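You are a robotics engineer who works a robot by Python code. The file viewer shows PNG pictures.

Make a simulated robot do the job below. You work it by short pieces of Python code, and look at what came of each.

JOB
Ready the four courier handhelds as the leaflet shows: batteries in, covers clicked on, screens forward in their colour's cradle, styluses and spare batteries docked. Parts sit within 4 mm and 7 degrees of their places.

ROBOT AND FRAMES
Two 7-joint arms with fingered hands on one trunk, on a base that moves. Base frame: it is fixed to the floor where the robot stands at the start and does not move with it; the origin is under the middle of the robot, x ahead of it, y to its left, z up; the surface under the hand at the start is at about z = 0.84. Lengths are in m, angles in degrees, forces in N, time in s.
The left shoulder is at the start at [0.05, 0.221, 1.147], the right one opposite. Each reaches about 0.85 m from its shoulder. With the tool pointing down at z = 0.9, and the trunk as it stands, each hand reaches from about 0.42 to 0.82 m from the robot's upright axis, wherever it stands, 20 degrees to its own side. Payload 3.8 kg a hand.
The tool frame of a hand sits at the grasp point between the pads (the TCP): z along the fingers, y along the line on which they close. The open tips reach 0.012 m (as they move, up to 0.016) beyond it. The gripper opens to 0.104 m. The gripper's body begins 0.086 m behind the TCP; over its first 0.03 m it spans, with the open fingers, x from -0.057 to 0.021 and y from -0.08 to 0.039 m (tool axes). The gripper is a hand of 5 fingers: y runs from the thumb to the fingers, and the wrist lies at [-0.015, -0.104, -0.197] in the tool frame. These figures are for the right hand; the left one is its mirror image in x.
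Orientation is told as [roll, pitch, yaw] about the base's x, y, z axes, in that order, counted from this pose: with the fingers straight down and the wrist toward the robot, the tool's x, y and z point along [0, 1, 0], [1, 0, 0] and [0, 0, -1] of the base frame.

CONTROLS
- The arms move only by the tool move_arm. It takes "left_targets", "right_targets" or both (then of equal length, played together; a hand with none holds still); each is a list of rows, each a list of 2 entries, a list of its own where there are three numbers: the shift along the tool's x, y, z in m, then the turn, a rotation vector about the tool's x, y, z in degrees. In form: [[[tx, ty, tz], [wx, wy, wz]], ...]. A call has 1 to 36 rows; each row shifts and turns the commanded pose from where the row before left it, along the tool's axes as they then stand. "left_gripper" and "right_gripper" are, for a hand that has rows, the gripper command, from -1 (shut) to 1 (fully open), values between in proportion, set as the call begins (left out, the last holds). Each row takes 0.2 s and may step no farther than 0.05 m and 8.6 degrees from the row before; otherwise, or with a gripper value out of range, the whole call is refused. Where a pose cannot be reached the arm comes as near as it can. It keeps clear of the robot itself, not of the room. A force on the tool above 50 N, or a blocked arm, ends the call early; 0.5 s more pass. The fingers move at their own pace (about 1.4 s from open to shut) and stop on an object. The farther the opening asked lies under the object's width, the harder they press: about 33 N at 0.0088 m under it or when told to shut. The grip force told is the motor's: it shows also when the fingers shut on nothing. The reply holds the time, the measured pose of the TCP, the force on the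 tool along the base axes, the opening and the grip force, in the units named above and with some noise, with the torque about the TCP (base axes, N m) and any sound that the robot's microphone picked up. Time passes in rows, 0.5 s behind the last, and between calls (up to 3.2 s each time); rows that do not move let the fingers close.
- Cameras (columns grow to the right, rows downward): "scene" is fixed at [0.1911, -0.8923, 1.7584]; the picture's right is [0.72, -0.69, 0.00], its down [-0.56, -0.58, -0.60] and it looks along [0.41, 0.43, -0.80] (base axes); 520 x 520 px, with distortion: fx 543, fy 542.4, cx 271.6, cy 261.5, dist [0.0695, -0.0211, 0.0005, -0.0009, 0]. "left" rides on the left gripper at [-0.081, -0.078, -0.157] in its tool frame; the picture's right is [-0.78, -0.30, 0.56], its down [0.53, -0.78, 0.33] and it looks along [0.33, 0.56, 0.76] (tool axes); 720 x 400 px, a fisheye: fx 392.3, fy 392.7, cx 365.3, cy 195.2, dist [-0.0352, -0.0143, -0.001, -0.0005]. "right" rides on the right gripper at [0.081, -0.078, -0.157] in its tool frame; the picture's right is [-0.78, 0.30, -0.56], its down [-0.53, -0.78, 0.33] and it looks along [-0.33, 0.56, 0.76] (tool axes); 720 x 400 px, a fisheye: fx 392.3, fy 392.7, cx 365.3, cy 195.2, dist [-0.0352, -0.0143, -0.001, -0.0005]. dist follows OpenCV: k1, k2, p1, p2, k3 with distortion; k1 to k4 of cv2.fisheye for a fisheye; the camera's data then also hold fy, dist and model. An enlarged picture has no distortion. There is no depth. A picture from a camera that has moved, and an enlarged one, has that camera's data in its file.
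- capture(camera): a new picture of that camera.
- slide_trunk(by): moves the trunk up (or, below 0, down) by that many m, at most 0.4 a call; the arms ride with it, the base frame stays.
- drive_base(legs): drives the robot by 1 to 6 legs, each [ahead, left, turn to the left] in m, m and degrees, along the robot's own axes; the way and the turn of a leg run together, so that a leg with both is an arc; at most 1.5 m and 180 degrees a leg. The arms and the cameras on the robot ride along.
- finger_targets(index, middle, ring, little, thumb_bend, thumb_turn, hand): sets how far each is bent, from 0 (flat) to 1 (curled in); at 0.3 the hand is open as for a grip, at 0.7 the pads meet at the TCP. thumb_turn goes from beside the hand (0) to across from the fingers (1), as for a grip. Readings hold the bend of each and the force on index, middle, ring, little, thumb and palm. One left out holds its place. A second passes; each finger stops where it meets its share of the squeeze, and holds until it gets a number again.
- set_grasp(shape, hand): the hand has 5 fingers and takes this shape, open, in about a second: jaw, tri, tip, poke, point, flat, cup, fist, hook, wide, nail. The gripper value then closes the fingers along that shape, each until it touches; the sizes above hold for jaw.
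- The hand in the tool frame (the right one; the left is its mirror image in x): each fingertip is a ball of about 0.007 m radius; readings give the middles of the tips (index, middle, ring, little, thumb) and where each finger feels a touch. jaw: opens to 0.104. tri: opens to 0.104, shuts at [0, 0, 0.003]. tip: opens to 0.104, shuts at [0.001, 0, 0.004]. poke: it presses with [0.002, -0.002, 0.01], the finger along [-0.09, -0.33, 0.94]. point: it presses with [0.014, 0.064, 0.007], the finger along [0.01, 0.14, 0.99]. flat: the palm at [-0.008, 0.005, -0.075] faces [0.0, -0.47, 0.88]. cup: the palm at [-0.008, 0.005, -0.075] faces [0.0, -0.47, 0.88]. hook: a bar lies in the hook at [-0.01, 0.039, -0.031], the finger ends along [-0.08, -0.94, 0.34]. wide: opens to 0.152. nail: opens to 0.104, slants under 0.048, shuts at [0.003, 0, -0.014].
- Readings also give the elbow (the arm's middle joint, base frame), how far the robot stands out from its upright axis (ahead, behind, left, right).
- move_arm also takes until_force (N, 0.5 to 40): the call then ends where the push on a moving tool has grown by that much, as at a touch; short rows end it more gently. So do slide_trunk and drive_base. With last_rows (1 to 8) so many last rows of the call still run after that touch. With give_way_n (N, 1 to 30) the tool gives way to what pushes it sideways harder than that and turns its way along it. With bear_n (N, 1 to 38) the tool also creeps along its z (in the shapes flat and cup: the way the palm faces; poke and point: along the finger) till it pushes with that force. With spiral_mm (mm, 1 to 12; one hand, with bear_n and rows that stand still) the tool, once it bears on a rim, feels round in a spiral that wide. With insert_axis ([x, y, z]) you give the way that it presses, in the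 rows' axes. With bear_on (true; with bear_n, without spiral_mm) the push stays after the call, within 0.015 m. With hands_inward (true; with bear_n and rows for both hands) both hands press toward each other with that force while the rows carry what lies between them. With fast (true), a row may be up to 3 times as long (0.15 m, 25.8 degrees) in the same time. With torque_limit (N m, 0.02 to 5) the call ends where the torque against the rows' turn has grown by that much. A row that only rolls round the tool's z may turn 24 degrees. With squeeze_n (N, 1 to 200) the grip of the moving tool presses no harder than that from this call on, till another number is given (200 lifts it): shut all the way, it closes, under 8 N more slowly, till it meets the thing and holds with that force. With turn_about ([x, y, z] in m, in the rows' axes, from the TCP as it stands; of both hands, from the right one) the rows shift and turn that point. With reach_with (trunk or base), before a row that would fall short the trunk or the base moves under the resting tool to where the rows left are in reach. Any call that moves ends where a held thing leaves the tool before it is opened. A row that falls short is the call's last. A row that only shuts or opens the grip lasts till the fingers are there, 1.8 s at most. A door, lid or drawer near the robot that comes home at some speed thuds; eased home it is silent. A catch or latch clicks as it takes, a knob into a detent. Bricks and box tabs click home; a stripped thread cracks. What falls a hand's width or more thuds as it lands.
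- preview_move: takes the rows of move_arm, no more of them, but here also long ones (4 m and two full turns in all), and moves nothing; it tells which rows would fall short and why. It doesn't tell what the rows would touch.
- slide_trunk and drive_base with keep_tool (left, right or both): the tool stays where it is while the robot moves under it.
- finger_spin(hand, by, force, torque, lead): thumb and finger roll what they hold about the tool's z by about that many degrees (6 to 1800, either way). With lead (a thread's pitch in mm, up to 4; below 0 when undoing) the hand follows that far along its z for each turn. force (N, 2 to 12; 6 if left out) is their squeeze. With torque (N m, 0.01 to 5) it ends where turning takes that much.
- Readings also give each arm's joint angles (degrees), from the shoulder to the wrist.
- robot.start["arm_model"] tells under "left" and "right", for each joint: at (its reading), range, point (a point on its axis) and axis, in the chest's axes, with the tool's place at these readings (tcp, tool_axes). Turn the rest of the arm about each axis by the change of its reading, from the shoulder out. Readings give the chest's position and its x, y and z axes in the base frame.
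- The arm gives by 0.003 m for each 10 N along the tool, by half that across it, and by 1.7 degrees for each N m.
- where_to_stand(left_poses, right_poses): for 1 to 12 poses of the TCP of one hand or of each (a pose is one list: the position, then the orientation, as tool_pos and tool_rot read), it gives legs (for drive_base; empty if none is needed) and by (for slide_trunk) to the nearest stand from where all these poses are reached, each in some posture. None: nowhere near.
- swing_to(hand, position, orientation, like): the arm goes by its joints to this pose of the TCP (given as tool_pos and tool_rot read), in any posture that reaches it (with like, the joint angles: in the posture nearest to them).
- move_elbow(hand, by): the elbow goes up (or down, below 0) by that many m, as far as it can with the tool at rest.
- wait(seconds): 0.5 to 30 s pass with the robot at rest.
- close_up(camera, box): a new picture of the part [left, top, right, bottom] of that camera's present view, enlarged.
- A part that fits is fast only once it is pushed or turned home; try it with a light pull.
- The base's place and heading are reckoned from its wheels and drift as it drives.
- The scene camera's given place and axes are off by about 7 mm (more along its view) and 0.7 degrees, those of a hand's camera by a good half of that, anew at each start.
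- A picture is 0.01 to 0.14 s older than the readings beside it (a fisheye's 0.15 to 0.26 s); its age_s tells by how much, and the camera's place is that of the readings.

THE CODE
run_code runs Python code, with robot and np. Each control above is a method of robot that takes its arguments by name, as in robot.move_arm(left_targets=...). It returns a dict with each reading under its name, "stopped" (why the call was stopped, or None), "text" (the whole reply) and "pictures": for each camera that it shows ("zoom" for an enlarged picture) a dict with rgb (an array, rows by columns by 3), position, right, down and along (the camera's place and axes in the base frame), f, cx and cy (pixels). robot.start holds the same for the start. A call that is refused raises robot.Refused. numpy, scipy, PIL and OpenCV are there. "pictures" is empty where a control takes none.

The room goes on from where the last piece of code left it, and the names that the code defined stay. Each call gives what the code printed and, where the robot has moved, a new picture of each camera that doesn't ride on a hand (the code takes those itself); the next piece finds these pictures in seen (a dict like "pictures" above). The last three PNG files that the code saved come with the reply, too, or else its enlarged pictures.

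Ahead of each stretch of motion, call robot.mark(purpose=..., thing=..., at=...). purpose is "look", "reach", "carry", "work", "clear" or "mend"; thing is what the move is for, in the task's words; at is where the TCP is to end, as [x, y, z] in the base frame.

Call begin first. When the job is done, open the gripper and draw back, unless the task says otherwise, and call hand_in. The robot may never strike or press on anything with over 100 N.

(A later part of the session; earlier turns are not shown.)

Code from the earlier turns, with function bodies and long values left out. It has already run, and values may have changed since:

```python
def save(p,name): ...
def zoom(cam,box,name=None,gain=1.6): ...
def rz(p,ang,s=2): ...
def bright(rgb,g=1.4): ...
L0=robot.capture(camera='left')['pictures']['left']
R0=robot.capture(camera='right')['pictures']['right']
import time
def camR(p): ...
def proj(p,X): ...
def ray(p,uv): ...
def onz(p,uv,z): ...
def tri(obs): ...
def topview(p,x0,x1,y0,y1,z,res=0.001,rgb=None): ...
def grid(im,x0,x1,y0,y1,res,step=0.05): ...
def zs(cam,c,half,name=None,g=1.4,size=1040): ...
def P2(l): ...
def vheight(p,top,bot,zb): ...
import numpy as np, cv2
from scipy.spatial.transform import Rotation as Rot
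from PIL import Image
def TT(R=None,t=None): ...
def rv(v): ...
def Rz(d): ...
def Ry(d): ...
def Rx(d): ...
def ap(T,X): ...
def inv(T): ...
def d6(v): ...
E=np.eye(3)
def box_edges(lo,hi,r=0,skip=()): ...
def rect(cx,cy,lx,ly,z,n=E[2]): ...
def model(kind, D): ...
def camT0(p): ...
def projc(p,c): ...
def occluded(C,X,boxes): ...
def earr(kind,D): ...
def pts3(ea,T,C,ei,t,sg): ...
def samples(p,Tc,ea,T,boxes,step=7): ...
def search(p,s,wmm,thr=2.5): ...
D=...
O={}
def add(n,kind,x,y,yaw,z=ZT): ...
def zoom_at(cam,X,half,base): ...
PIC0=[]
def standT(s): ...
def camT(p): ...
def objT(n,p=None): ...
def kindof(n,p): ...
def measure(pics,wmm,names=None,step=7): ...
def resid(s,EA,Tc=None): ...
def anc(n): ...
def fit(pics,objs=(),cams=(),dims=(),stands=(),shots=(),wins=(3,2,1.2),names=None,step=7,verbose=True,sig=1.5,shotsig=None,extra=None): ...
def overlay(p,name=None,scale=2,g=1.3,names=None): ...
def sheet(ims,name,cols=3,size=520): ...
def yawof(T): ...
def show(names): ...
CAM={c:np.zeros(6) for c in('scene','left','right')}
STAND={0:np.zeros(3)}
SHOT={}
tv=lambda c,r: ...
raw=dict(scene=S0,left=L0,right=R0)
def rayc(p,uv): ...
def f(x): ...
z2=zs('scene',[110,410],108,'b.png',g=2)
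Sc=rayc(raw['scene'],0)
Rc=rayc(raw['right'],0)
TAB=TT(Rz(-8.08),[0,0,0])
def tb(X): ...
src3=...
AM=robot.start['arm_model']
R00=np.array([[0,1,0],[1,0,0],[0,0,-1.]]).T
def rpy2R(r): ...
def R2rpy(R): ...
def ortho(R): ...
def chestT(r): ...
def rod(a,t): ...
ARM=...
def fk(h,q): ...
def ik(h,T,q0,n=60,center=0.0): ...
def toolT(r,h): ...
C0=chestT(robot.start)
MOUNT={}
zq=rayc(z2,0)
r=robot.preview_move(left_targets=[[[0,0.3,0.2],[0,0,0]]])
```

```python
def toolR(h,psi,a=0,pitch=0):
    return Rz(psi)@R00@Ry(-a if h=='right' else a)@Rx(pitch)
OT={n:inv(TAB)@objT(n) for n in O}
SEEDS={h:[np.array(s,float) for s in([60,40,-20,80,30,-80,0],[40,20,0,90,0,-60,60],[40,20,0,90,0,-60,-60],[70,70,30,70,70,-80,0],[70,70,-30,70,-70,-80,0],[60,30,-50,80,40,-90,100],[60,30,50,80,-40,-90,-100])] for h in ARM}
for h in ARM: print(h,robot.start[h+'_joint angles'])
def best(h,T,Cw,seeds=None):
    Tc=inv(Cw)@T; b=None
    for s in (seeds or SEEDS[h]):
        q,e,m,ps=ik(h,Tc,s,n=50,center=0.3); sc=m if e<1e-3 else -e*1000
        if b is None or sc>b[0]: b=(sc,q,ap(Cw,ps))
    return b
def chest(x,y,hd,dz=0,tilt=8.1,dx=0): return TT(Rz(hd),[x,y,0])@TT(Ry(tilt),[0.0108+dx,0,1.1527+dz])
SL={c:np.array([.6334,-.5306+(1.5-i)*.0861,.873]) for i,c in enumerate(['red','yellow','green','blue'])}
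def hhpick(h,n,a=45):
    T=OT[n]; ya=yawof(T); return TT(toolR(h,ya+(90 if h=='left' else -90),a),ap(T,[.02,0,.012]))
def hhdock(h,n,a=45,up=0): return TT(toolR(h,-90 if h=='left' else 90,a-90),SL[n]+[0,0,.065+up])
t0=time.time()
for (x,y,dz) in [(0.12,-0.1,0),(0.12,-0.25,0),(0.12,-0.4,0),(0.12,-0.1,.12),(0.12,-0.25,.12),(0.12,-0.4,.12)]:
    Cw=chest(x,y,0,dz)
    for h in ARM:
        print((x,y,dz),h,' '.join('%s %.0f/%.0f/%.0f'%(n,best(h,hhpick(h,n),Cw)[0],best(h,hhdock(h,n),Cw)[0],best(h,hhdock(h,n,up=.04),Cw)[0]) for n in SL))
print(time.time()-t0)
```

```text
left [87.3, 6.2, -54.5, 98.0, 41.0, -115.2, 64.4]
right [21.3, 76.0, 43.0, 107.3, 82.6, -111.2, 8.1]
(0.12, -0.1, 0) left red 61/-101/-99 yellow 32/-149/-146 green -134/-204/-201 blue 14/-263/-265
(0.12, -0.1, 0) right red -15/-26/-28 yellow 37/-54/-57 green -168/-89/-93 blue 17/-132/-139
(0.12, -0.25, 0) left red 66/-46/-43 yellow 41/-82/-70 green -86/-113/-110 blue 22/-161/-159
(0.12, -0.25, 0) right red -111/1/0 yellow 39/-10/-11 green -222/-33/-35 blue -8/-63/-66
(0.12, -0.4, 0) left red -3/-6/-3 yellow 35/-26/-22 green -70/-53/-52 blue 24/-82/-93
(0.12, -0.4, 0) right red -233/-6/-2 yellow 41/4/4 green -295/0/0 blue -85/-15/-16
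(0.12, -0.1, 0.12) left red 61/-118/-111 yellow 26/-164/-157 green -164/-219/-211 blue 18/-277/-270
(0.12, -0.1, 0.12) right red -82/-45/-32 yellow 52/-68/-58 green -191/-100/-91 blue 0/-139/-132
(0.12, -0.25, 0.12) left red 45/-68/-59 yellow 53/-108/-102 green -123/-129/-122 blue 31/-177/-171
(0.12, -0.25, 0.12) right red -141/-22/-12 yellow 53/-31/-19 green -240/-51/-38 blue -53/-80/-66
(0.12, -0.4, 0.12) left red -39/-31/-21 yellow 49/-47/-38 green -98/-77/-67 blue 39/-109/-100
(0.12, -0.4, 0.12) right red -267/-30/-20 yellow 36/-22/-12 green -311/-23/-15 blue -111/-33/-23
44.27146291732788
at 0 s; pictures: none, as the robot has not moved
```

```python
src4=r'''
def bfk(h,Q):
    A=ARM[h]; N=len(Q); R=np.tile(E,(N,1,1)); t=np.zeros((N,3)); ps=np.zeros((N,7,3)); axs=np.zeros((N,7,3))
    for i in range(7):
        a=A['a'][i]; p=A['p'][i]; ps[:,i]=R@p+t; axs[:,i]=R@a; K=np.array([[0,-a[2],a[1]],[a[2],0,-a[0]],[-a[1],a[0],0]]); th=np.radians(Q[:,i]-A['at'][i])[:,None,None]
        Ri=E+np.sin(th)*K+(1-np.cos(th))*(K@K); t=np.einsum('nij,nj->ni',R,p-Ri@p)+t; R=R@Ri
    return R@A['T'][:3,:3],R@A['T'][:3,3]+t,ps,axs
def bik(h,Ts,Q,n=50,center=0.3):
    A=ARM[h]; lo,hi=A['rg'][:,0],A['rg'][:,1]; Q=Q.copy()
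    for it in range(n+1):
        R,t,ps,axs=bfk(h,Q); e=np.c_[Ts[:,:3,3]-t,0.3*Rot.from_matrix(Ts[:,:3,:3]@R.transpose(0,2,1)).as_rotvec()]
        if it==n: break
        J=np.concatenate([np.cross(axs,t[:,None]-ps),0.3*axs],2).transpose(0,2,1); w=np.ones_like(Q)
        for k in range(2):
            Jw=J*w[:,None]; Ji=Jw.transpose(0,2,1)@np.linalg.inv(Jw@Jw.transpose(0,2,1)+2e-4*np.eye(6)); dq=np.einsum('nij,nj->ni',Ji,e)
            if center and it<n*0.7:
                g=np.exp(-(Q-lo)/15)-np.exp(-(hi-Q)/15); dq+=center*w*np.einsum('nij,nj->ni',np.eye(7)-Ji@Jw,g)
            w[((Q<=lo)&(dq<0))|((Q>=hi)&(dq>0))]=0
        dq=np.degrees(dq); dq*=np.minimum(1,20/(np.abs(dq).max(1)+1e-9))[:,None]; Q=np.clip(Q+dq,lo,hi)
    return Q,np.linalg.norm(e,axis=1),np.minimum(Q-lo,hi-Q).min(1),ps
def bbest(h,Ts,Cw,seeds=None):
    S=np.array(seeds if seeds is not None else SEEDS[h],float); Tc=np.array([inv(Cw)@T for T in Ts]); n=len(Ts)
    Q,e,m,ps=bik(h,np.repeat(Tc,len(S),0),np.tile(S,(n,1)))
    P=ps.reshape(-1,7,3); sc=np.where(e<1e-3,m,-e*1000).reshape(n,-1); j=sc.argmax(1); i=np.arange(n)
    return sc[i,j],Q.reshape(n,-1,7)[i,j],ap(Cw,P.reshape(n,-1,7,3)[i,j])
'''
open('/workdir/kin2.py','w').write(src4); exec(src4)
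def wrap(a): return (a+180)%360-180
def down(h,p,psi,a=0,pitch=0): return TT(toolR(h,psi,a,pitch),p)
PL={};PR={}
for n in SL: PL['A'+n]=down('left',ap(OT[n],[-.02,0,.015]),yawof(OT[n])+90)
for n in SL: PR['dock'+n]=down('right',SL[n]+[0,0,.15],0); PR['sty'+n]=down('right',SL[n]+[-.066,-.026,.09],0)
for i in range(4): PR['rack%d'%i]=down('right',[.89,-.131-.05*i,.95],0)
for n in SL: PR['sp'+n]=down('right',SL[n]+[-.066,.013,.03],-90,-45); PR['sp2'+n]=down('right',SL[n]+[-.066,.013,.03],90,45)
PL['c1']=down('left',OT['c1'][:3,3]+[0,0,.02],-20); PL['b1']=down('left',OT['b1'][:3,3]+[0,0,.02],-96)
for (x,y,dz,tilt) in [(0.15,-0.1,0,8),(0.15,-0.2,0,8),(0.15,-0.2,.1,4),(0.15,-0.3,0,8)]:
    Cw=chest(x,y,0,dz,tilt); print((x,y,dz))
    for h,P in(('left',PL),('right',PR)):
        sc,Q,ps=bbest(h,list(P.values()),Cw); print('  ',h,' '.join('%s %.0f'%(k,s) for k,s in zip(P,sc)))
```

```text
(0.15, -0.1, 0)
   left Ared -19 Ayellow 11 Agreen 15 Ablue 17 c1 26 b1 -76
   right dockred 21 styred 8 dockyellow 29 styyellow 18 dockgreen 40 stygreen 31 dockblue 51 styblue 37 rack0 23 rack1 32 rack2 39 rack3 45 spred -1 sp2red 12 spyellow 0 sp2yellow 24 spgreen 6 sp2green 40 spblue 17 sp2blue 43
(0.15, -0.2, 0)
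   left Ared -41 Ayellow 33 Agreen 17 Ablue 13 c1 31 b1 -90
   right dockred 18 styred 3 dockyellow 20 styyellow 7 dockgreen 27 stygreen 16 dockblue 38 styblue 29 rack0 -25 rack1 -4 rack2 23 rack3 32 spred 6 sp2red 3 spyellow 0 sp2yellow 11 spgreen -2 sp2green 22 spblue 5 sp2blue 37
(0.15, -0.2, 0.1)
   left Ared -64 Ayellow 26 Agreen 17 Ablue 23 c1 -14 b1 -114
   right dockred 17 styred 6 dockyellow 19 styyellow 10 dockgreen 26 stygreen 19 dockblue 37 styblue 31 rack0 -30 rack1 -13 rack2 18 rack3 29 spred 18 sp2red 14 spyellow 13 sp2yellow 21 spgreen 12 sp2green 31 spblue 17 sp2blue 46
(0.15, -0.3, 0)
   left Ared -79 Ayellow 45 Agreen 17 Ablue 16 c1 10 b1 -118
   right dockred 22 styred 5 dockyellow 18 styyellow 3 dockgreen 20 stygreen 6 dockblue 26 styblue 14 rack0 -61 rack1 -57 rack2 -25 rack3 -4 spred 11 sp2red 2 spyellow 8 sp2yellow 3 spgreen 1 sp2green 9 spblue -3 sp2blue 20
at 0 s; pictures: none, as the robot has not moved
```

```python
def frame_c(n,z=0.03): return ap(OT[n],[D['fx'],0,z])
def ctr(n,z=0.012): return OT[n][:3,3]+[0,0,z]
PL={};PR={}
for n in SL: PL['A'+n]=down('left',ap(OT[n],[-.012,0,.015]),yawof(OT[n])+90)
PL['Ared+']=down('left',ap(OT['red'],[-.012,0,.06]),yawof(OT['red'])+90)
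PL['b1']=down('left',ctr('b1'),-6); PL['b1+']=down('left',ctr('b1',.06),-6); PL['fred']=down('left',frame_c('red'),15.6); PL['fgreen']=down('left',frame_c('green'),-18)
PL['c1']=down('left',ctr('c1'),-20); PL['c2']=down('left',ctr('c2'),12); PL['fblue']=down('left',frame_c('blue'),0); PL['c4']=down('left',ctr('c4'),-26); PL['c3']=down('left',ctr('c3'),-28); PL['fyel']=down('left',frame_c('yellow'),2)
PL['b6']=down('left',ctr('b6'),-103,30); PL['b5']=down('left',ctr('b5'),-72,0)
PR['b6']=down('right',ctr('b6'),77,30); PR['fblue']=down('right',frame_c('blue'),90,30); PR['b5']=down('right',ctr('b5'),17.6); PR['b5w']=down('right',ctr('b5'),107.6,20);PR['fyel']=down('right',frame_c('yellow'),2); PR['fyelw']=down('right',frame_c('yellow'),92,20)
for n in ('red','blue'): PR['dock'+n]=down('right',SL[n]+[0,0,.15],0); PR['sty'+n]=down('right',SL[n]+[-.066,-.026,.1],0); PR['sp'+n]=down('right',SL[n]+[-.066,.013,.03],90,60)
for i in (0,3): PR['rack%d'%i]=down('right',[.89,-.131-.05*i,.96],10)
for n,ps in (('b7',89),('b8',104),('b3',15),('b4',-12)): PR[n]=down('right',ctr(n),ps,-30)
A=down('left',[.62,-.05,1.0],-45,-45); H=A@inv(TT(toolR('left',90),[-.012,0,.015])); B=H@TT(np.array([[0,-1,0],[0,0,1],[-1,0,0.]]).T,[.06,0,.008]); print(np.linalg.det(B[:3,:3]),B)
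PL['ho']=A; PR['ho']=B
for (x,y,hd) in [(0.14,0.03,0),(0.14,-0.03,0),(0.14,-0.08,0),(0.14,-0.05,-10),(0.14,-0.05,10)]:
    Cw=chest(x,y,hd); print((x,y,hd))
    for h,P in(('left',PL),('right',PR)):
        sc,Q,ps=bbest(h,list(P.values()),Cw); print('  ',h,' '.join('%s %.0f'%(k,s) for k,s in zip(P,sc)))
```

```text
1.0 [[-0.7071  0.5     0.5     0.5805]
 [ 0.7071  0.5     0.5    -0.0895]
 [ 0.      0.7071 -0.7071  1.046 ]
 [ 0.      0.      0.      1.    ]]
(0.14, 0.03, 0)
   left Ared -8 Ayellow -58 Agreen -30 Ablue 26 Ared+ -3 b1 18 b1+ 23 fred 39 fgreen 27 c1 -32 c2 29 fblue 26 c4 25 c3 14 fyel -77 b6 -69 b5 -56 ho 49
   right b6 56 fblue 20 b5 58 b5w 37 fyel 36 fyelw 49 dockred 36 styred 26 spred 31 dockblue 36 styblue 51 spblue 26 rack0 40 rack3 30 b7 19 b8 12 b3 45 b4 28 ho 2
(0.14, -0.03, 0)
   left Ared -12 Ayellow -25 Agreen 4 Ablue 27 Ared+ -5 b1 31 b1+ 33 fred 41 fgreen 38 c1 -17 c2 27 fblue 26 c4 36 c3 27 fyel -10 b6 -58 b5 -23 ho 47
   right b6 60 fblue 23 b5 56 b5w 40 fyel 34 fyelw 52 dockred 29 styred 18 spred 21 dockblue 44 styblue 45 spblue 44 rack0 33 rack3 38 b7 23 b8 16 b3 46 b4 33 ho 1
(0.14, -0.08, 0)
   left Ared -18 Ayellow -2 Agreen 14 Ablue 22 Ared+ -13 b1 38 b1+ 40 fred 43 fgreen 46 c1 -6 c2 26 fblue 23 c4 38 c3 36 fyel 10 b6 -33 b5 -7 ho 44
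   right b6 56 fblue 28 b5 49 b5w 40 fyel 33 fyelw 49 dockred 25 styred 12 spred 14 dockblue 50 styblue 40 spblue 44 rack0 24 rack3 40 b7 26 b8 18 b3 38 b4 23 ho 2
(0.14, -0.05, -10)
   left Ared 39 Ayellow 20 Agreen 15 Ablue 16 Ared+ 36 b1 55 b1+ 51 fred 40 fgreen 46 c1 43 c2 18 fblue 18 c4 34 c3 45 fyel 18 b6 -3 b5 32 ho 39
   right b6 38 fblue 34 b5 36 b5w -15 fyel 43 fyelw 51 dockred 35 styred 22 spred 23 dockblue 40 styblue 50 spblue 48 rack0 -25 rack3 -18 b7 22 b8 14 b3 30 b4 19 ho 9
(0.14, -0.05, 10)
   left Ared -48 Ayellow -55 Agreen -24 Ablue 31 Ared+ -44 b1 -21 b1+ -16 fred 41 fgreen 25 c1 -49 c2 36 fblue 30 c4 28 c3 16 fyel -69 b6 -70 b5 -46 ho 45
   right b6 68 fblue 17 b5 55 b5w 45 fyel 25 fyelw 42 dockred 21 styred 10 spred 15 dockblue 38 styblue 30 spblue 32 rack0 47 rack3 48 b7 27 b8 17 b3 43 b4 29 ho -30
at 0 s; pictures: none, as the robot has not moved
```

```python
def pose6(T): return [float(v) for v in np.r_[T[:3,3],R2rpy(T[:3,:3])]]
l=[pose6(TAB@PL[k]) for k in ['Ared','Ayellow','Agreen','Ablue','b1','c1','c2','c4','ho']]
rr=[pose6(TAB@PR[k]) for k in ['b6','fblue','b5','dockred','dockblue','styred','spred','rack0','rack3','b8','b4']]
print(robot.where_to_stand(left_poses=l,right_poses=rr))
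print(robot.where_to_stand(left_poses=l))
for (x,y,hd) in [(0.15,-0.05,-4),(0.15,-0.08,-3),(0.16,-0.06,-3)]:
    Cw=chest(x,y,hd); print((x,y,hd))
    for h,P in(('left',PL),('right',PR)):
        sc,Q,ps=bbest(h,list(P.values()),Cw); print('  ',h,' '.join('%s %.0f'%(k,s) for k,s in zip(P,sc)))
z3=zs('right',[130,270],125,'a.png',g=1.3)
```

```text
{'stopped': None, 'text': 'legs: None\nby: None', 'legs': None, 'by': None, 'pictures': {}}
{'stopped': None, 'text': 'legs: [[0.075, 0.075, 0.0], [0.0, 0.0, -60.0]]\nby: -0.2', 'legs': [[0.075, 0.075, 0.0], [0.0, 0.0, -60.0]], 'by': -0.2, 'pictures': {}}
(0.15, -0.05, -4)
   left Ared 30 Ayellow 8 Agreen 13 Ablue 19 Ared+ 35 b1 46 b1+ 47 fred 40 fgreen 47 c1 32 c2 21 fblue 21 c4 37 c3 37 fyel 9 b6 -22 b5 20 ho 42
   right b6 53 fblue 26 b5 48 b5w 37 fyel 35 fyelw 52 dockred 28 styred 16 spred 18 dockblue 43 styblue 48 spblue 49 rack0 23 rack3 35 b7 24 b8 17 b3 38 b4 25 ho 2
(0.15, -0.08, -3)
   left Ared 19 Ayellow 15 Agreen 15 Ablue 17 Ared+ 27 b1 47 b1+ 49 fred 42 fgreen 48 c1 34 c2 22 fblue 19 c4 33 c3 41 fyel 15 b6 -10 b5 25 ho 43
   right b6 53 fblue 28 b5 46 b5w 37 fyel 34 fyelw 49 dockred 25 styred 12 spred 14 dockblue 47 styblue 43 spblue 47 rack0 20 rack3 39 b7 26 b8 18 b3 35 b4 21 ho 2
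(0.16, -0.06, -3)
   left Ared 35 Ayellow 13 Agreen 15 Ablue 17 Ared+ 36 b1 47 b1+ 49 fred 40 fgreen 46 c1 35 c2 20 fblue 19 c4 35 c3 38 fyel 11 b6 -8 b5 24 ho 41
   right b6 57 fblue 24 b5 50 b5w 42 fyel 31 fyelw 48 dockred 24 styred 12 spred 15 dockblue 47 styblue 43 spblue 47 rack0 28 rack3 45 b7 26 b8 18 b3 39 b4 24 ho -3
at 0 s; pictures: scene, a.png
```

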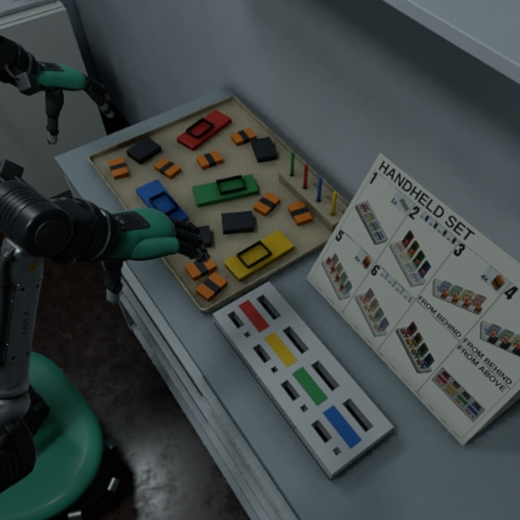

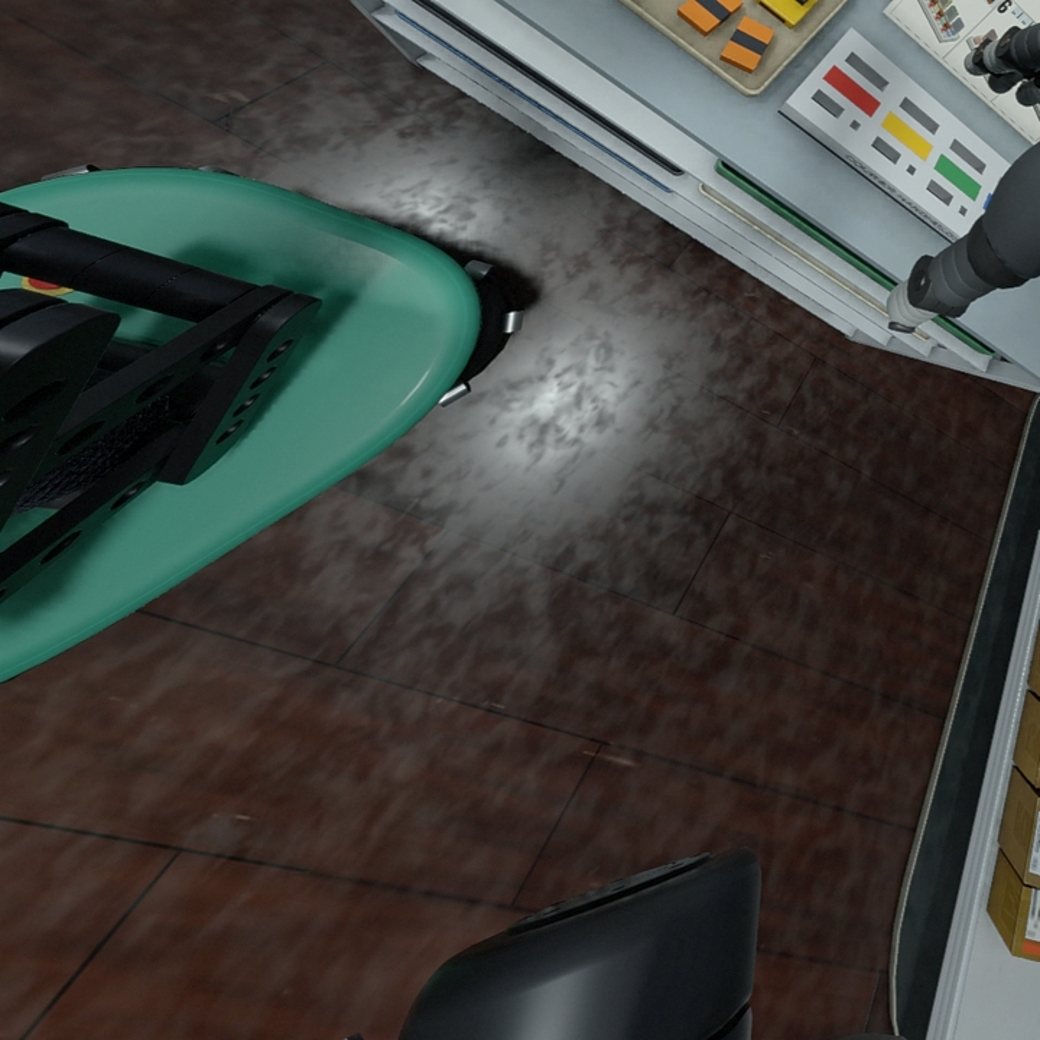

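```python
def test_stand(x,y,hd,PL,PR):
    S=inv(TT(Rz(hd),[x,y,0]))
    for h,P in(('left',PL),('right',PR)):
        out=[]
        for k,T in P.items():
            r=robot.where_to_stand(**{h+'_poses':[pose6(S@T)]})
            if r['legs']!=[] or r['by']: out.append('%s %s %s'%(k,r['legs'],r['by']))
        print(h,'; '.join(out))
t0=time.time(); test_stand(.15,-.07,-3,PL,PR); print(time.time()-t0)
```

```text
left Ared [[0.075, 0.0, 0.0]] -0.1; Ayellow [[0.15, 0.0, 0.0]] 0.0; Agreen [[0.075, -0.075, 0.0]] 0.0; Ared+ [[0.15, 0.0, 0.0]] 0.0; b1 [[0.075, 0.0, 0.0]] -0.1; b1+ [[0.075, 0.0, 0.0]] 0.0; c1 [[0.075, 0.0, 0.0]] -0.1; fyel [[0.075, -0.075, 0.0]] 0.0; b6 [[0.075, -0.075, 0.0]] -0.1; b5 [[0.075, 0.0, 0.0]] -0.1
right b6 [[0.075, 0.0, 0.0]] 0.0; b5 [[0.075, 0.0, 0.0]] 0.0; b5w [[0.075, 0.0, 0.0]] -0.1; dockblue [[0.075, 0.0, 0.0]] 0.0; spblue [] -0.1; rack0 [[0.15, 0.075, 0.0]] 0.0; rack3 [[0.15, 0.0, 0.0]] 0.0; b7 [] -0.1; b8 [] -0.1
14.720587491989136
at 0 s; pictures: scene
```

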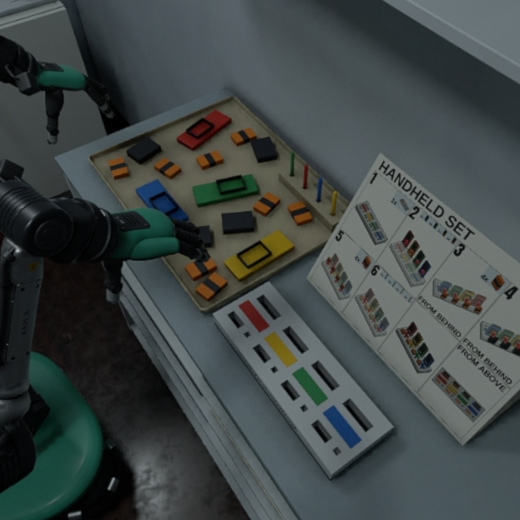

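```python
def rel_row(T0,T1):
    d=inv(T0)@T1; return [[float(v) for v in d[:3,3]],[float(v) for v in np.degrees(Rot.from_matrix(d[:3,:3]).as_rotvec())]]
T0L=toolT(robot.start,'left'); T0R=toolT(robot.start,'right')
for p in ([.7935,-.054,.896],[.75,-.054,.896],[.70,-.054,.896],[.80,.22,.85],[.77,.22,.85],[.74,.22,.85]):
    T=down('left',p,0); r=robot.preview_move(left_targets=[rel_row(T0L,T)]); sc,Q,ps=bbest('left',[T],C0)
    print(p,sc,Q[0].round(),np.linalg.norm(ps[0,5]-ps[0,1]).round(3),r['text'].split('\n')[0][:150])
```

```text
[0.7935, -0.054, 0.896] [-67.1369] [ 80. -19. -13.  22. -10. -60.  28.] 0.62 left hand would fall short: row 1 (row 1: the arm is stretched; short by 0.087 m and 0.0 degrees; no clear posture reaches the last pose from here; it
[0.75, -0.054, 0.896] [-29.1066] [ 91. -23. -13.   2.  -8. -52.  31.] 0.621 left hand would fall short: row 1 (row 1: the arm is stretched; short by 0.039 m and 0.0 degrees; the last pose is in reach with the trunk moved by -0
[0.7, -0.054, 0.896] [16.9065] [ 88.  -6. -77.  37.  46. -64.  49.] 0.606 every row is in reach
[0.8, 0.22, 0.85] [-29.9245] [ 88.   1.  -3.   2.   4. -44.  -2.] 0.621 left hand would fall short: row 1 (row 1: the arm is stretched; short by 0.041 m and 0.0 degrees; the last pose is in reach with the trunk moved by -0
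[0.77, 0.22, 0.85] [8.9731] [ 86.   6. -58.  11.  55. -46.   4.] 0.623 every row is in reach
[0.74, 0.22, 0.85] [43.9293] [ 77.  23. -62.  46.  50. -55.  22.] 0.594 every row is in reach
at 0 s; pictures: scene
```

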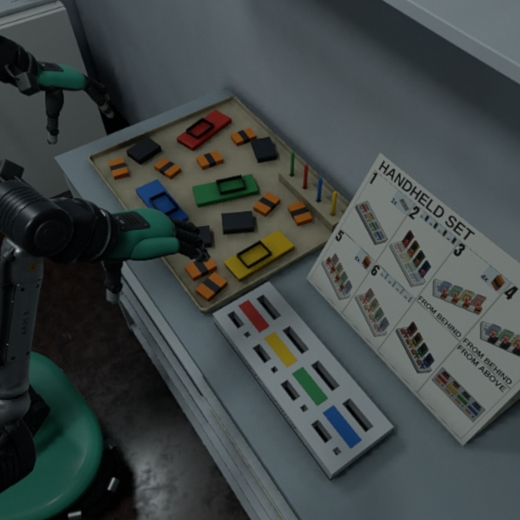

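```python
zq=rayc(z3,0)
for z in (0,0.1): print('right shelf foot',z,tb(onz(zq,P2([[1035,400],[895,960]]),z)))
print('counter foot',tb(onz(zq,P2([[418,62],[850,335]]),0.1)))
z4=zs('scene',[110,110],110,'a.png',g=1.5)
z5=zs('left',[300,300],99,'b.png',g=1.3)
z6=zs('right',[240,290],90,'c.png',g=1.2)
```

```text
Traceback (most recent call last):
  File "code21", line 2, in <module>
    zq=rayc(z3,0)
  File "code11", line 8, in rayc
    Tc=camT(p); q=dict(p); q.update(position=Tc[:3,3],right=Tc[:3,0],down=Tc[:3,1],along=Tc[:3,2]); return q
KeyError: 'stand'
at 0 s; pictures: none, as the robot has not moved
```

```python
z3.update(stand=0,shot='x')
zq=rayc(z3,0)
for z in (0,0.1): print('right shelf foot',z,tb(onz(zq,P2([[1035,400],[895,960]]),z)))
print('counter foot',tb(onz(zq,P2([[418,62],[850,335]]),0.1)))
z4=zs('scene',[110,110],110,'a.png',g=1.5)
z5=zs('left',[300,300],99,'b.png',g=1.3)
z6=zs('right',[240,290],90,'c.png',g=1.2)
```

```text
right shelf foot 0 [[ 0.4477 -0.5921  0.    ]
 [-0.1926 -0.8786  0.    ]]
right shelf foot 0.1 [[ 0.4395 -0.574   0.1   ]
 [-0.1528 -0.839   0.1   ]]
counter foot [[ 0.3959  0.345   0.1   ]
 [ 0.3833 -0.2787  0.1   ]]
at 0 s; pictures: a.png, b.png, c.png
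```

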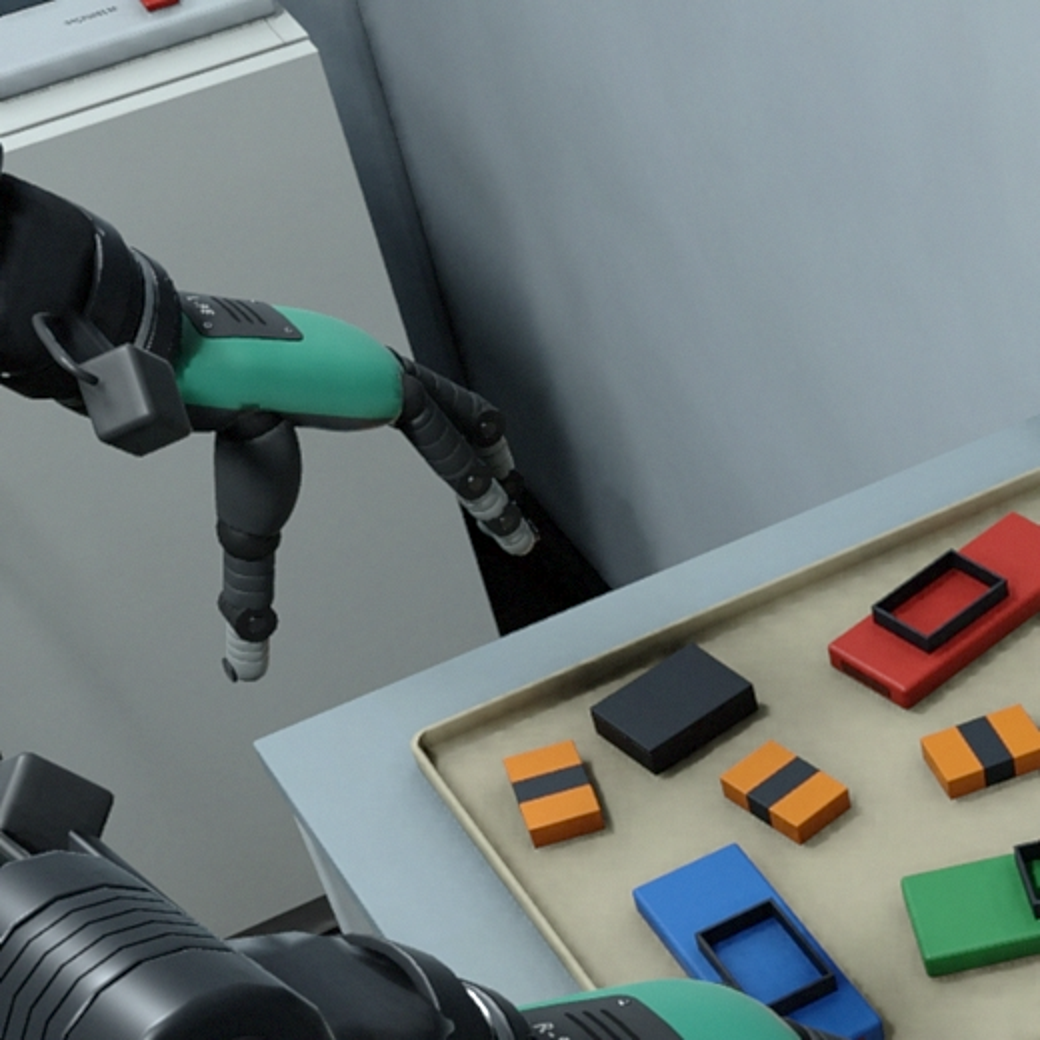

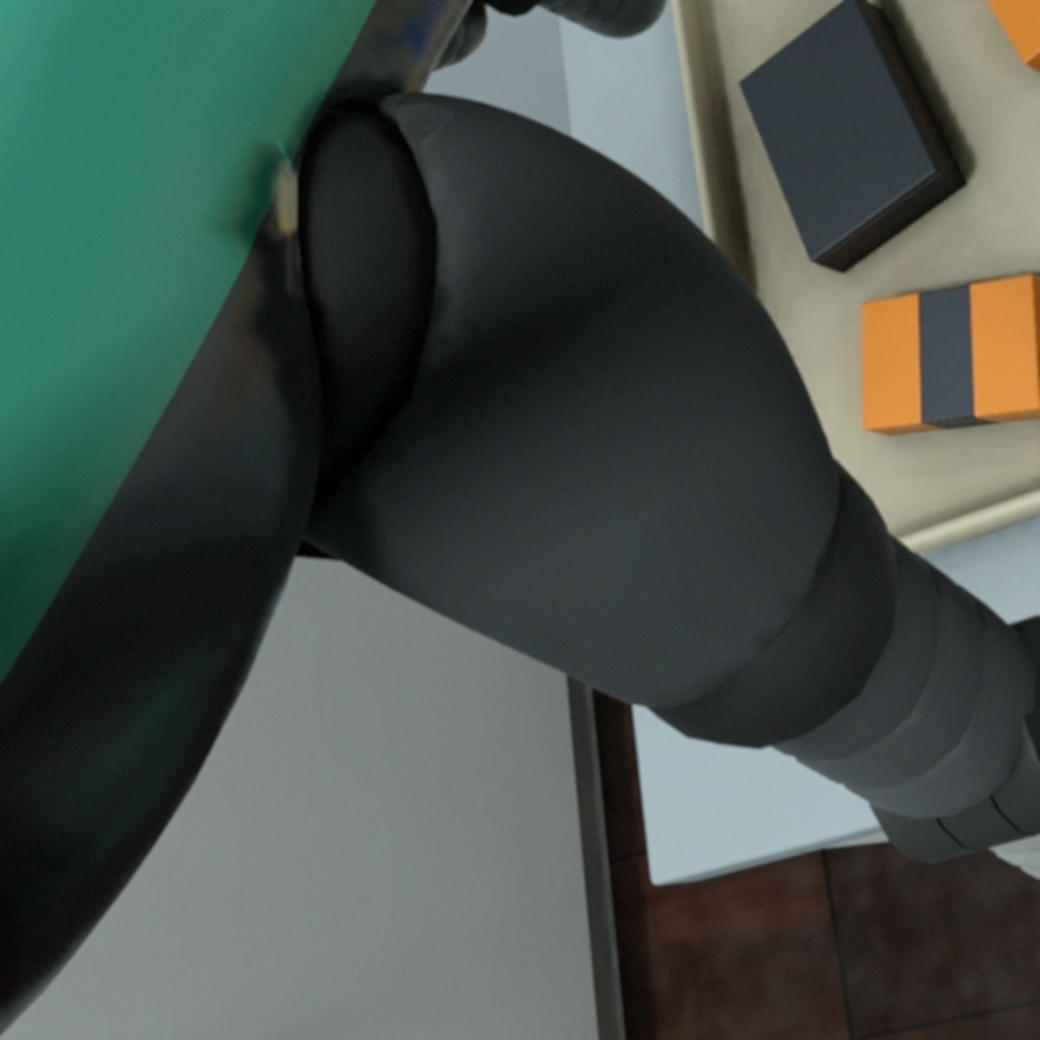

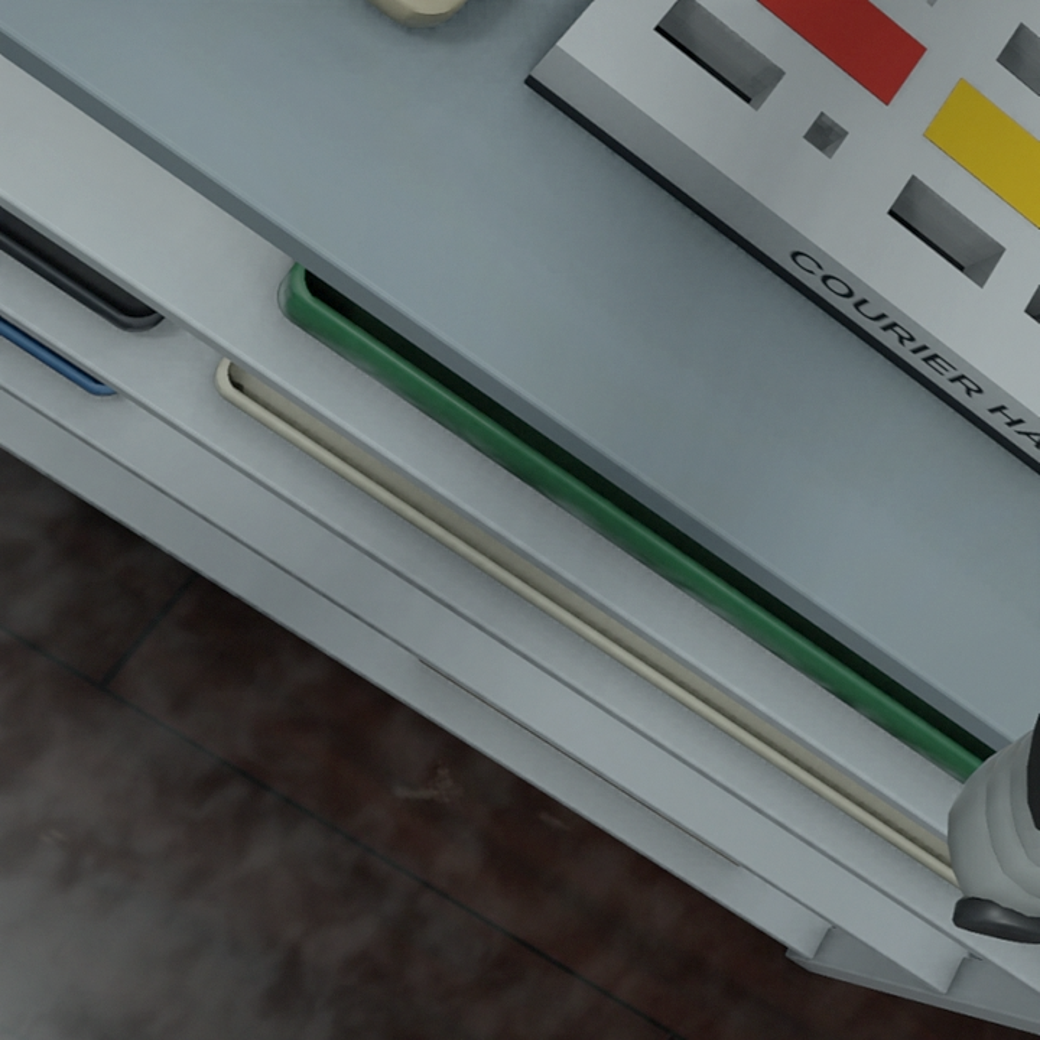

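```python
print('right shelf foot',tb(onz(zq,np.array([[1035,400],[895,960]])*720/1040,0.05)),'counter foot',tb(onz(zq,np.array([[418,62],[850,335]])*720/1040,0.1)))
goal=TAB@TT(Rz(-3),[.16,-.07,0]); now=TT(Rz(0.1),[.0011,.0001,0]); d=inv(now)@goal; th=np.radians(yawof(d))
al=Rz(-np.degrees(th)/2)@d[:3,3]/np.sinc(th/2/np.pi); print(al,np.degrees(th))
robot.mark(purpose='reach',thing='batteries in the tray',at=[float(v) for v in (d@T0L)[:3,3]])
r=robot.drive_base(legs=[[float(al[0]),float(al[1]),float(np.degrees(th))]]); print(r['text']); LAST=r
```

```text
right shelf foot [[ 0.6043 -1.5739  0.05  ]
 [-0.3807 -1.5903  0.05  ]] counter foot [[ 0.4702  0.2219  0.1   ]
 [ 0.4727 -0.8655  0.1   ]]
[ 0.1558 -0.0775  0.    ] -11.18
clock: 2.5
left_tool_pos: [0.6239, -0.2403, 1.0979]
left_tool_rot: [0.0, 0.0, -10.9]
left_contact_force: [0.2, 0.1, -0.2]
left_wrist_torque: [-0.01, 0.01, -0.02]
left_width: 0.1037
left_grasp_force: 0.1
left_shape: jaw
left_bend: [0.3, 0.3, 0.3, 0.3, 0.3, 0.97]
left_finger forces: [0.0, 0.0, 0.0, 0.1, 0.0, 0.0]
left_fingertips: [[-0.0061, 0.0584, 0.0032], [0.0111, 0.0586, 0.004], [0.0272, 0.06, -0.0007], [0.0423, 0.0568, -0.0183], [0.0003, -0.0589, 0.002]]
left_joint angles: [87.4, 6.2, -54.5, 98.0, 41.0, -115.2, 64.4]
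left_elbow: [0.5284, 0.0641, 1.1072]
right_tool_pos: [0.4167, -0.6333, 1.1816]
right_tool_rot: [0.0, 0.0, -11.0]
right_contact_force: [0.0, 0.2, 0.5]
right_wrist_torque: [-0.02, 0.0, -0.02]
right_width: 0.1036
right_grasp_force: 0.2
right_shape: jaw
right_bend: [0.3, 0.3, 0.3, 0.3, 0.3, 0.97]
right_finger forces: [0.0, 0.0, 0.0, 0.0, 0.0, 0.0]
right_fingertips: [[0.0057, 0.0581, 0.0033], [-0.0113, 0.0588, 0.0041], [-0.0275, 0.0595, 0.0001], [-0.043, 0.0571, -0.0192], [0.001, -0.0589, 0.0022]]
right_joint angles: [21.3, 76.1, 43.0, 107.2, 82.7, -111.2, 8.1]
right_elbow: [0.1343, -0.6093, 1.1026]
trunk travel left (down, up): [-0.225, 0.231]
robot x, y, heading: [0.151, -0.0973, -11.3]
stands out: [0.57, 0.332, 0.356, 0.569]
chest position: [0.1598, -0.0945, 1.1515]
chest axes: [[0.972, -0.1882, -0.1406], [0.19, 0.9818, -0.0001], [0.1381, -0.0266, 0.9901]]
at 3 s; pictures: scene
```

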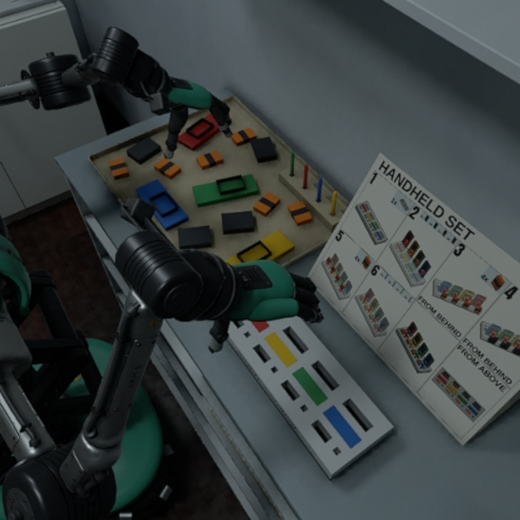

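```python
src5=r'''
CUR=dict(stand=1,n=0); PRESENT=list(O); KINDS={}
def clock(): return LAST['clock']
def tag(p,cam):
    p.update(cam=cam,stand=CUR['stand'],shot='%s%.1f'%(cam,clock()),objs=list(PRESENT),kinds=dict(KINDS),tool={h:toolT(LAST,h) for h in('left','right')}); return p
def full(cam): return tag(robot.capture(camera=cam)['pictures'][cam],cam)
def look(cam,Xs,size=0.12,base=None):
    base=base or full(cam); Tc=camT(base); out=[]; h,w=base['rgb'].shape[:2]
    for X in Xs:
        if isinstance(X,str): 
            T=objT(X,base); X=ap(T,[0,0,0.008])
        c=ap(inv(Tc),[X]); uv=projc(base,c)[0]
        if c[0,2]<0.03 or not(0<uv[0]<w and 0<uv[1]<h): continue
        half=int(np.clip(base['f']*size/2/np.linalg.norm(c),44 if cam=='scene' else 50,190))
        box=[int(max(0,uv[0]-half)),int(max(0,uv[1]-half)),int(min(w,uv[0]+half)),int(min(h,uv[1]+half))]
        try: out.append(tag(robot.close_up(camera=cam,box=box)['pictures']['zoom'],cam))
        except robot.Refused as e: print('refused',e)
    return out
'''
open('/workdir/look.py','w').write(src5); exec(src5)
STAND[1]=np.zeros(3)
L1=full('left'); R1=full('right'); print(L1['position'],R1['position'])
PIC1=look('left',['green','yellow','b2','b3','b5','b6','b7','c1','c3','c4','blue','red'],0.13,L1)+look('right',['yellow','b7','c3','b6']+[ap(objT('dock'),[0,y,0]) for y in(.13,.04,-.04)],0.15,R1)
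print(len(PIC1))
res=fit(PIC1,stands=[1],wins=(8,6,4,3,2)); print(STAND)
Image.fromarray(overlay(L1,g=1.1)).save('a.png'); Image.fromarray(overlay(R1,g=1.1)).save('b.png')
```

```text
[ 0.532  -0.3055  1.2551] [ 0.3537 -0.5391  1.3394]
19
n 8682 median px 1.58 mm 0.57
{0: array([0., 0., 0.]), 1: array([-0.0005, -0.0013,  0.0001])}
at 3 s; pictures: a.png, b.png
```

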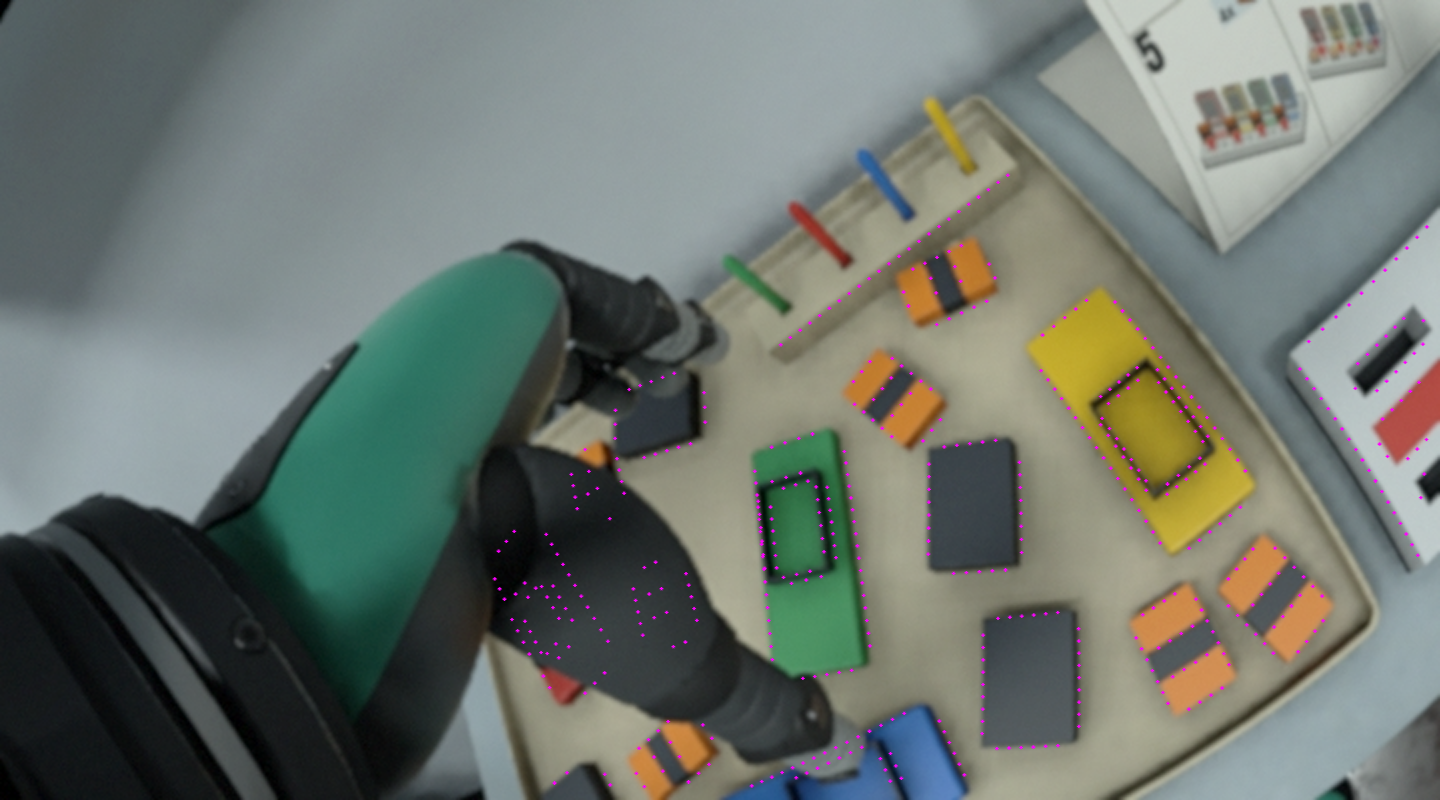

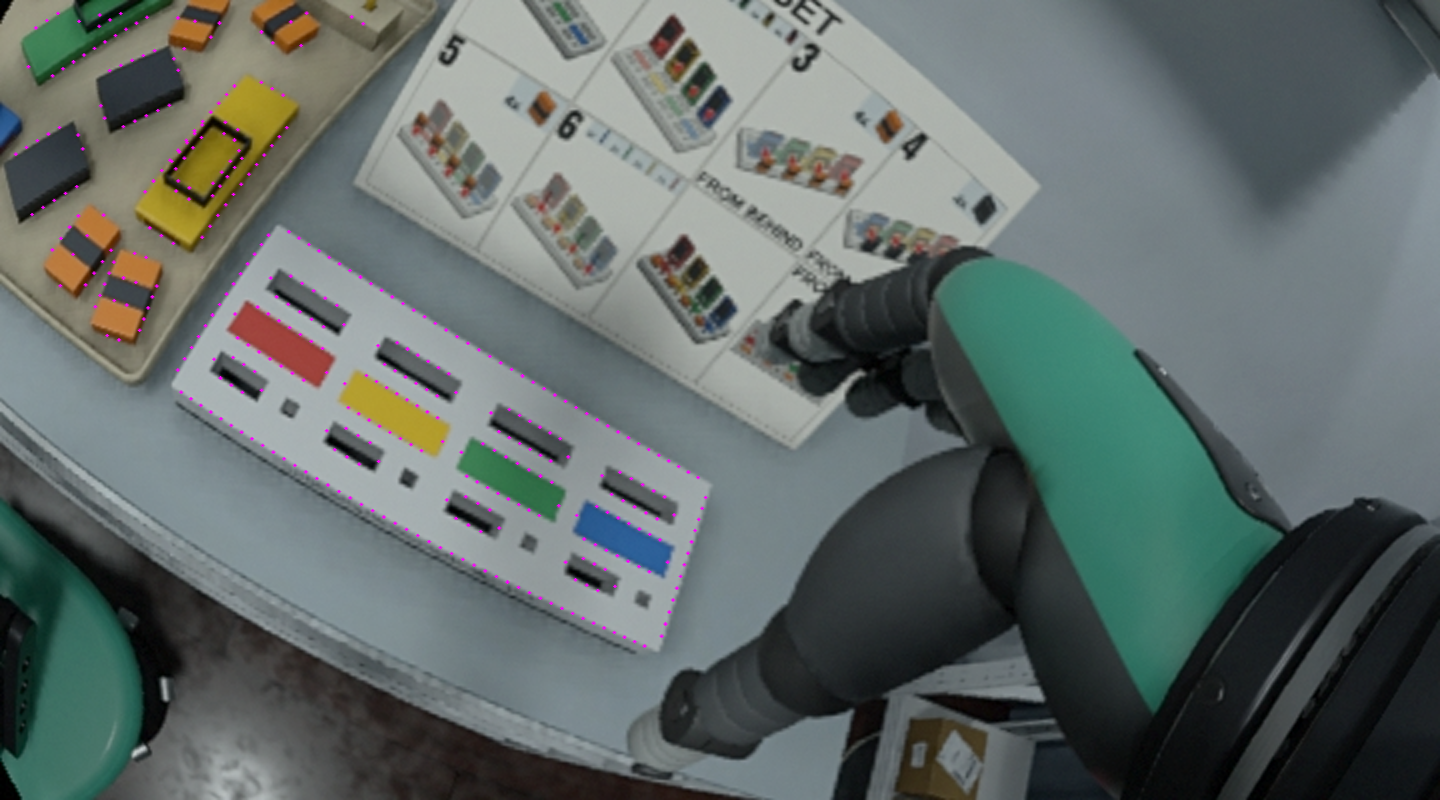

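```python
static=list(O)
def refit(pics,objs,dims=('zt',),wins=(1.5,1,1),step=10):
    shots=sorted({p['shot'] for p in pics if p['cam']!='scene'})
    res=fit(pics,objs=objs,cams=list(CAM),dims=list(dims),stands=[1],shots=shots,wins=wins,step=step)
    for c in CAM: print(c,CAM[c][:3]*1000,np.degrees(CAM[c][3:]),'sd',np.array([res['sd'][('c',c,i)] for i in range(3)])*1000)
    print('stand',STAND[1],'zt',D['zt'])
    for s in shots: print(s,(SHOT[s][:3]*1000).round(2),np.degrees(SHOT[s][3:]).round(3))
    return res
res=refit(PIC0+PIC1,static,wins=(2,1.5,1,1))
robot.mark(purpose='reach',thing='battery for the green handheld',at=LAST['left_tool_pos'])
r=robot.set_grasp(shape='tri',hand='left'); LAST=r
print({k:v for k,v in r.items() if k.startswith('left')})
L2=full('left'); print(L2['position'],L2['along'],L1['position'],L1['along'])
Image.fromarray(overlay(L2,g=1.1)).save('a.png')
zs('scene',[195,110],60,'b.png',g=1.6);
```

```text
n 18344 median px 0.19 mm 0.06
scene [6.1858 0.6617 2.9755] [ 0.3172 -0.3688 -0.2332] sd [2.4792 1.1042 0.9934]
left [-0.8263 -0.4081  4.0353] [ 0.0865  0.2645 -0.2131] sd [1.1162 0.9661 1.0088]
right [-4.7621 -0.6279  0.9351] [-0.3847 -0.0293 -0.1563] sd [1.3391 0.9689 1.1423]
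stand [ 0.0007  0.0007 -0.002 ] zt 0.8379374551392188
left0 [-0.45 -0.22  0.09] [-0.017 -0.027 -0.054]
left2.5 [ 0.44  0.21 -0.08] [0.019 0.033 0.049]
right0 [ 0.36  0.23 -0.5 ] [-0.021  0.007  0.012]
right2.5 [-0.39 -0.23  0.5 ] [ 0.012 -0.007 -0.016]
{'left_tool_pos': [0.624, -0.2407, 1.0977], 'left_tool_rot': [0.0, 0.0, -10.9], 'left_contact_force': [-0.2, -1.1, 0.3], 'left_wrist_torque': [0.04, -0.02, 0.0], 'left_width': 0.1022, 'left_grasp_force': 0.1, 'left_shape': 'tri', 'left_bend': [0.31, 0.3, 0.92, 0.93, 0.3, 0.97], 'left_finger forces': [0.1, 0.0, 0.0, 0.0, 0.0, 0.0], 'left_fingertips': [[-0.0083, 0.058, 0.0027], [0.0086, 0.0588, 0.004], [0.0255, -0.0069, -0.0505], [0.036, -0.0097, -0.0558], [0.0002, -0.0601, 0.0019]], 'left_joint angles': [87.4, 6.2, -54.5, 98.0, 41.0, -115.2, 64.4], 'left_elbow': [0.5284, 0.0641, 1.1072]}
[ 0.5322 -0.306   1.2549] [ 0.6084  0.2242 -0.7612] [ 0.532  -0.3055  1.2551] [ 0.6085  0.2239 -0.7613]
at 3 s; pictures: scene, a.png, b.png
```

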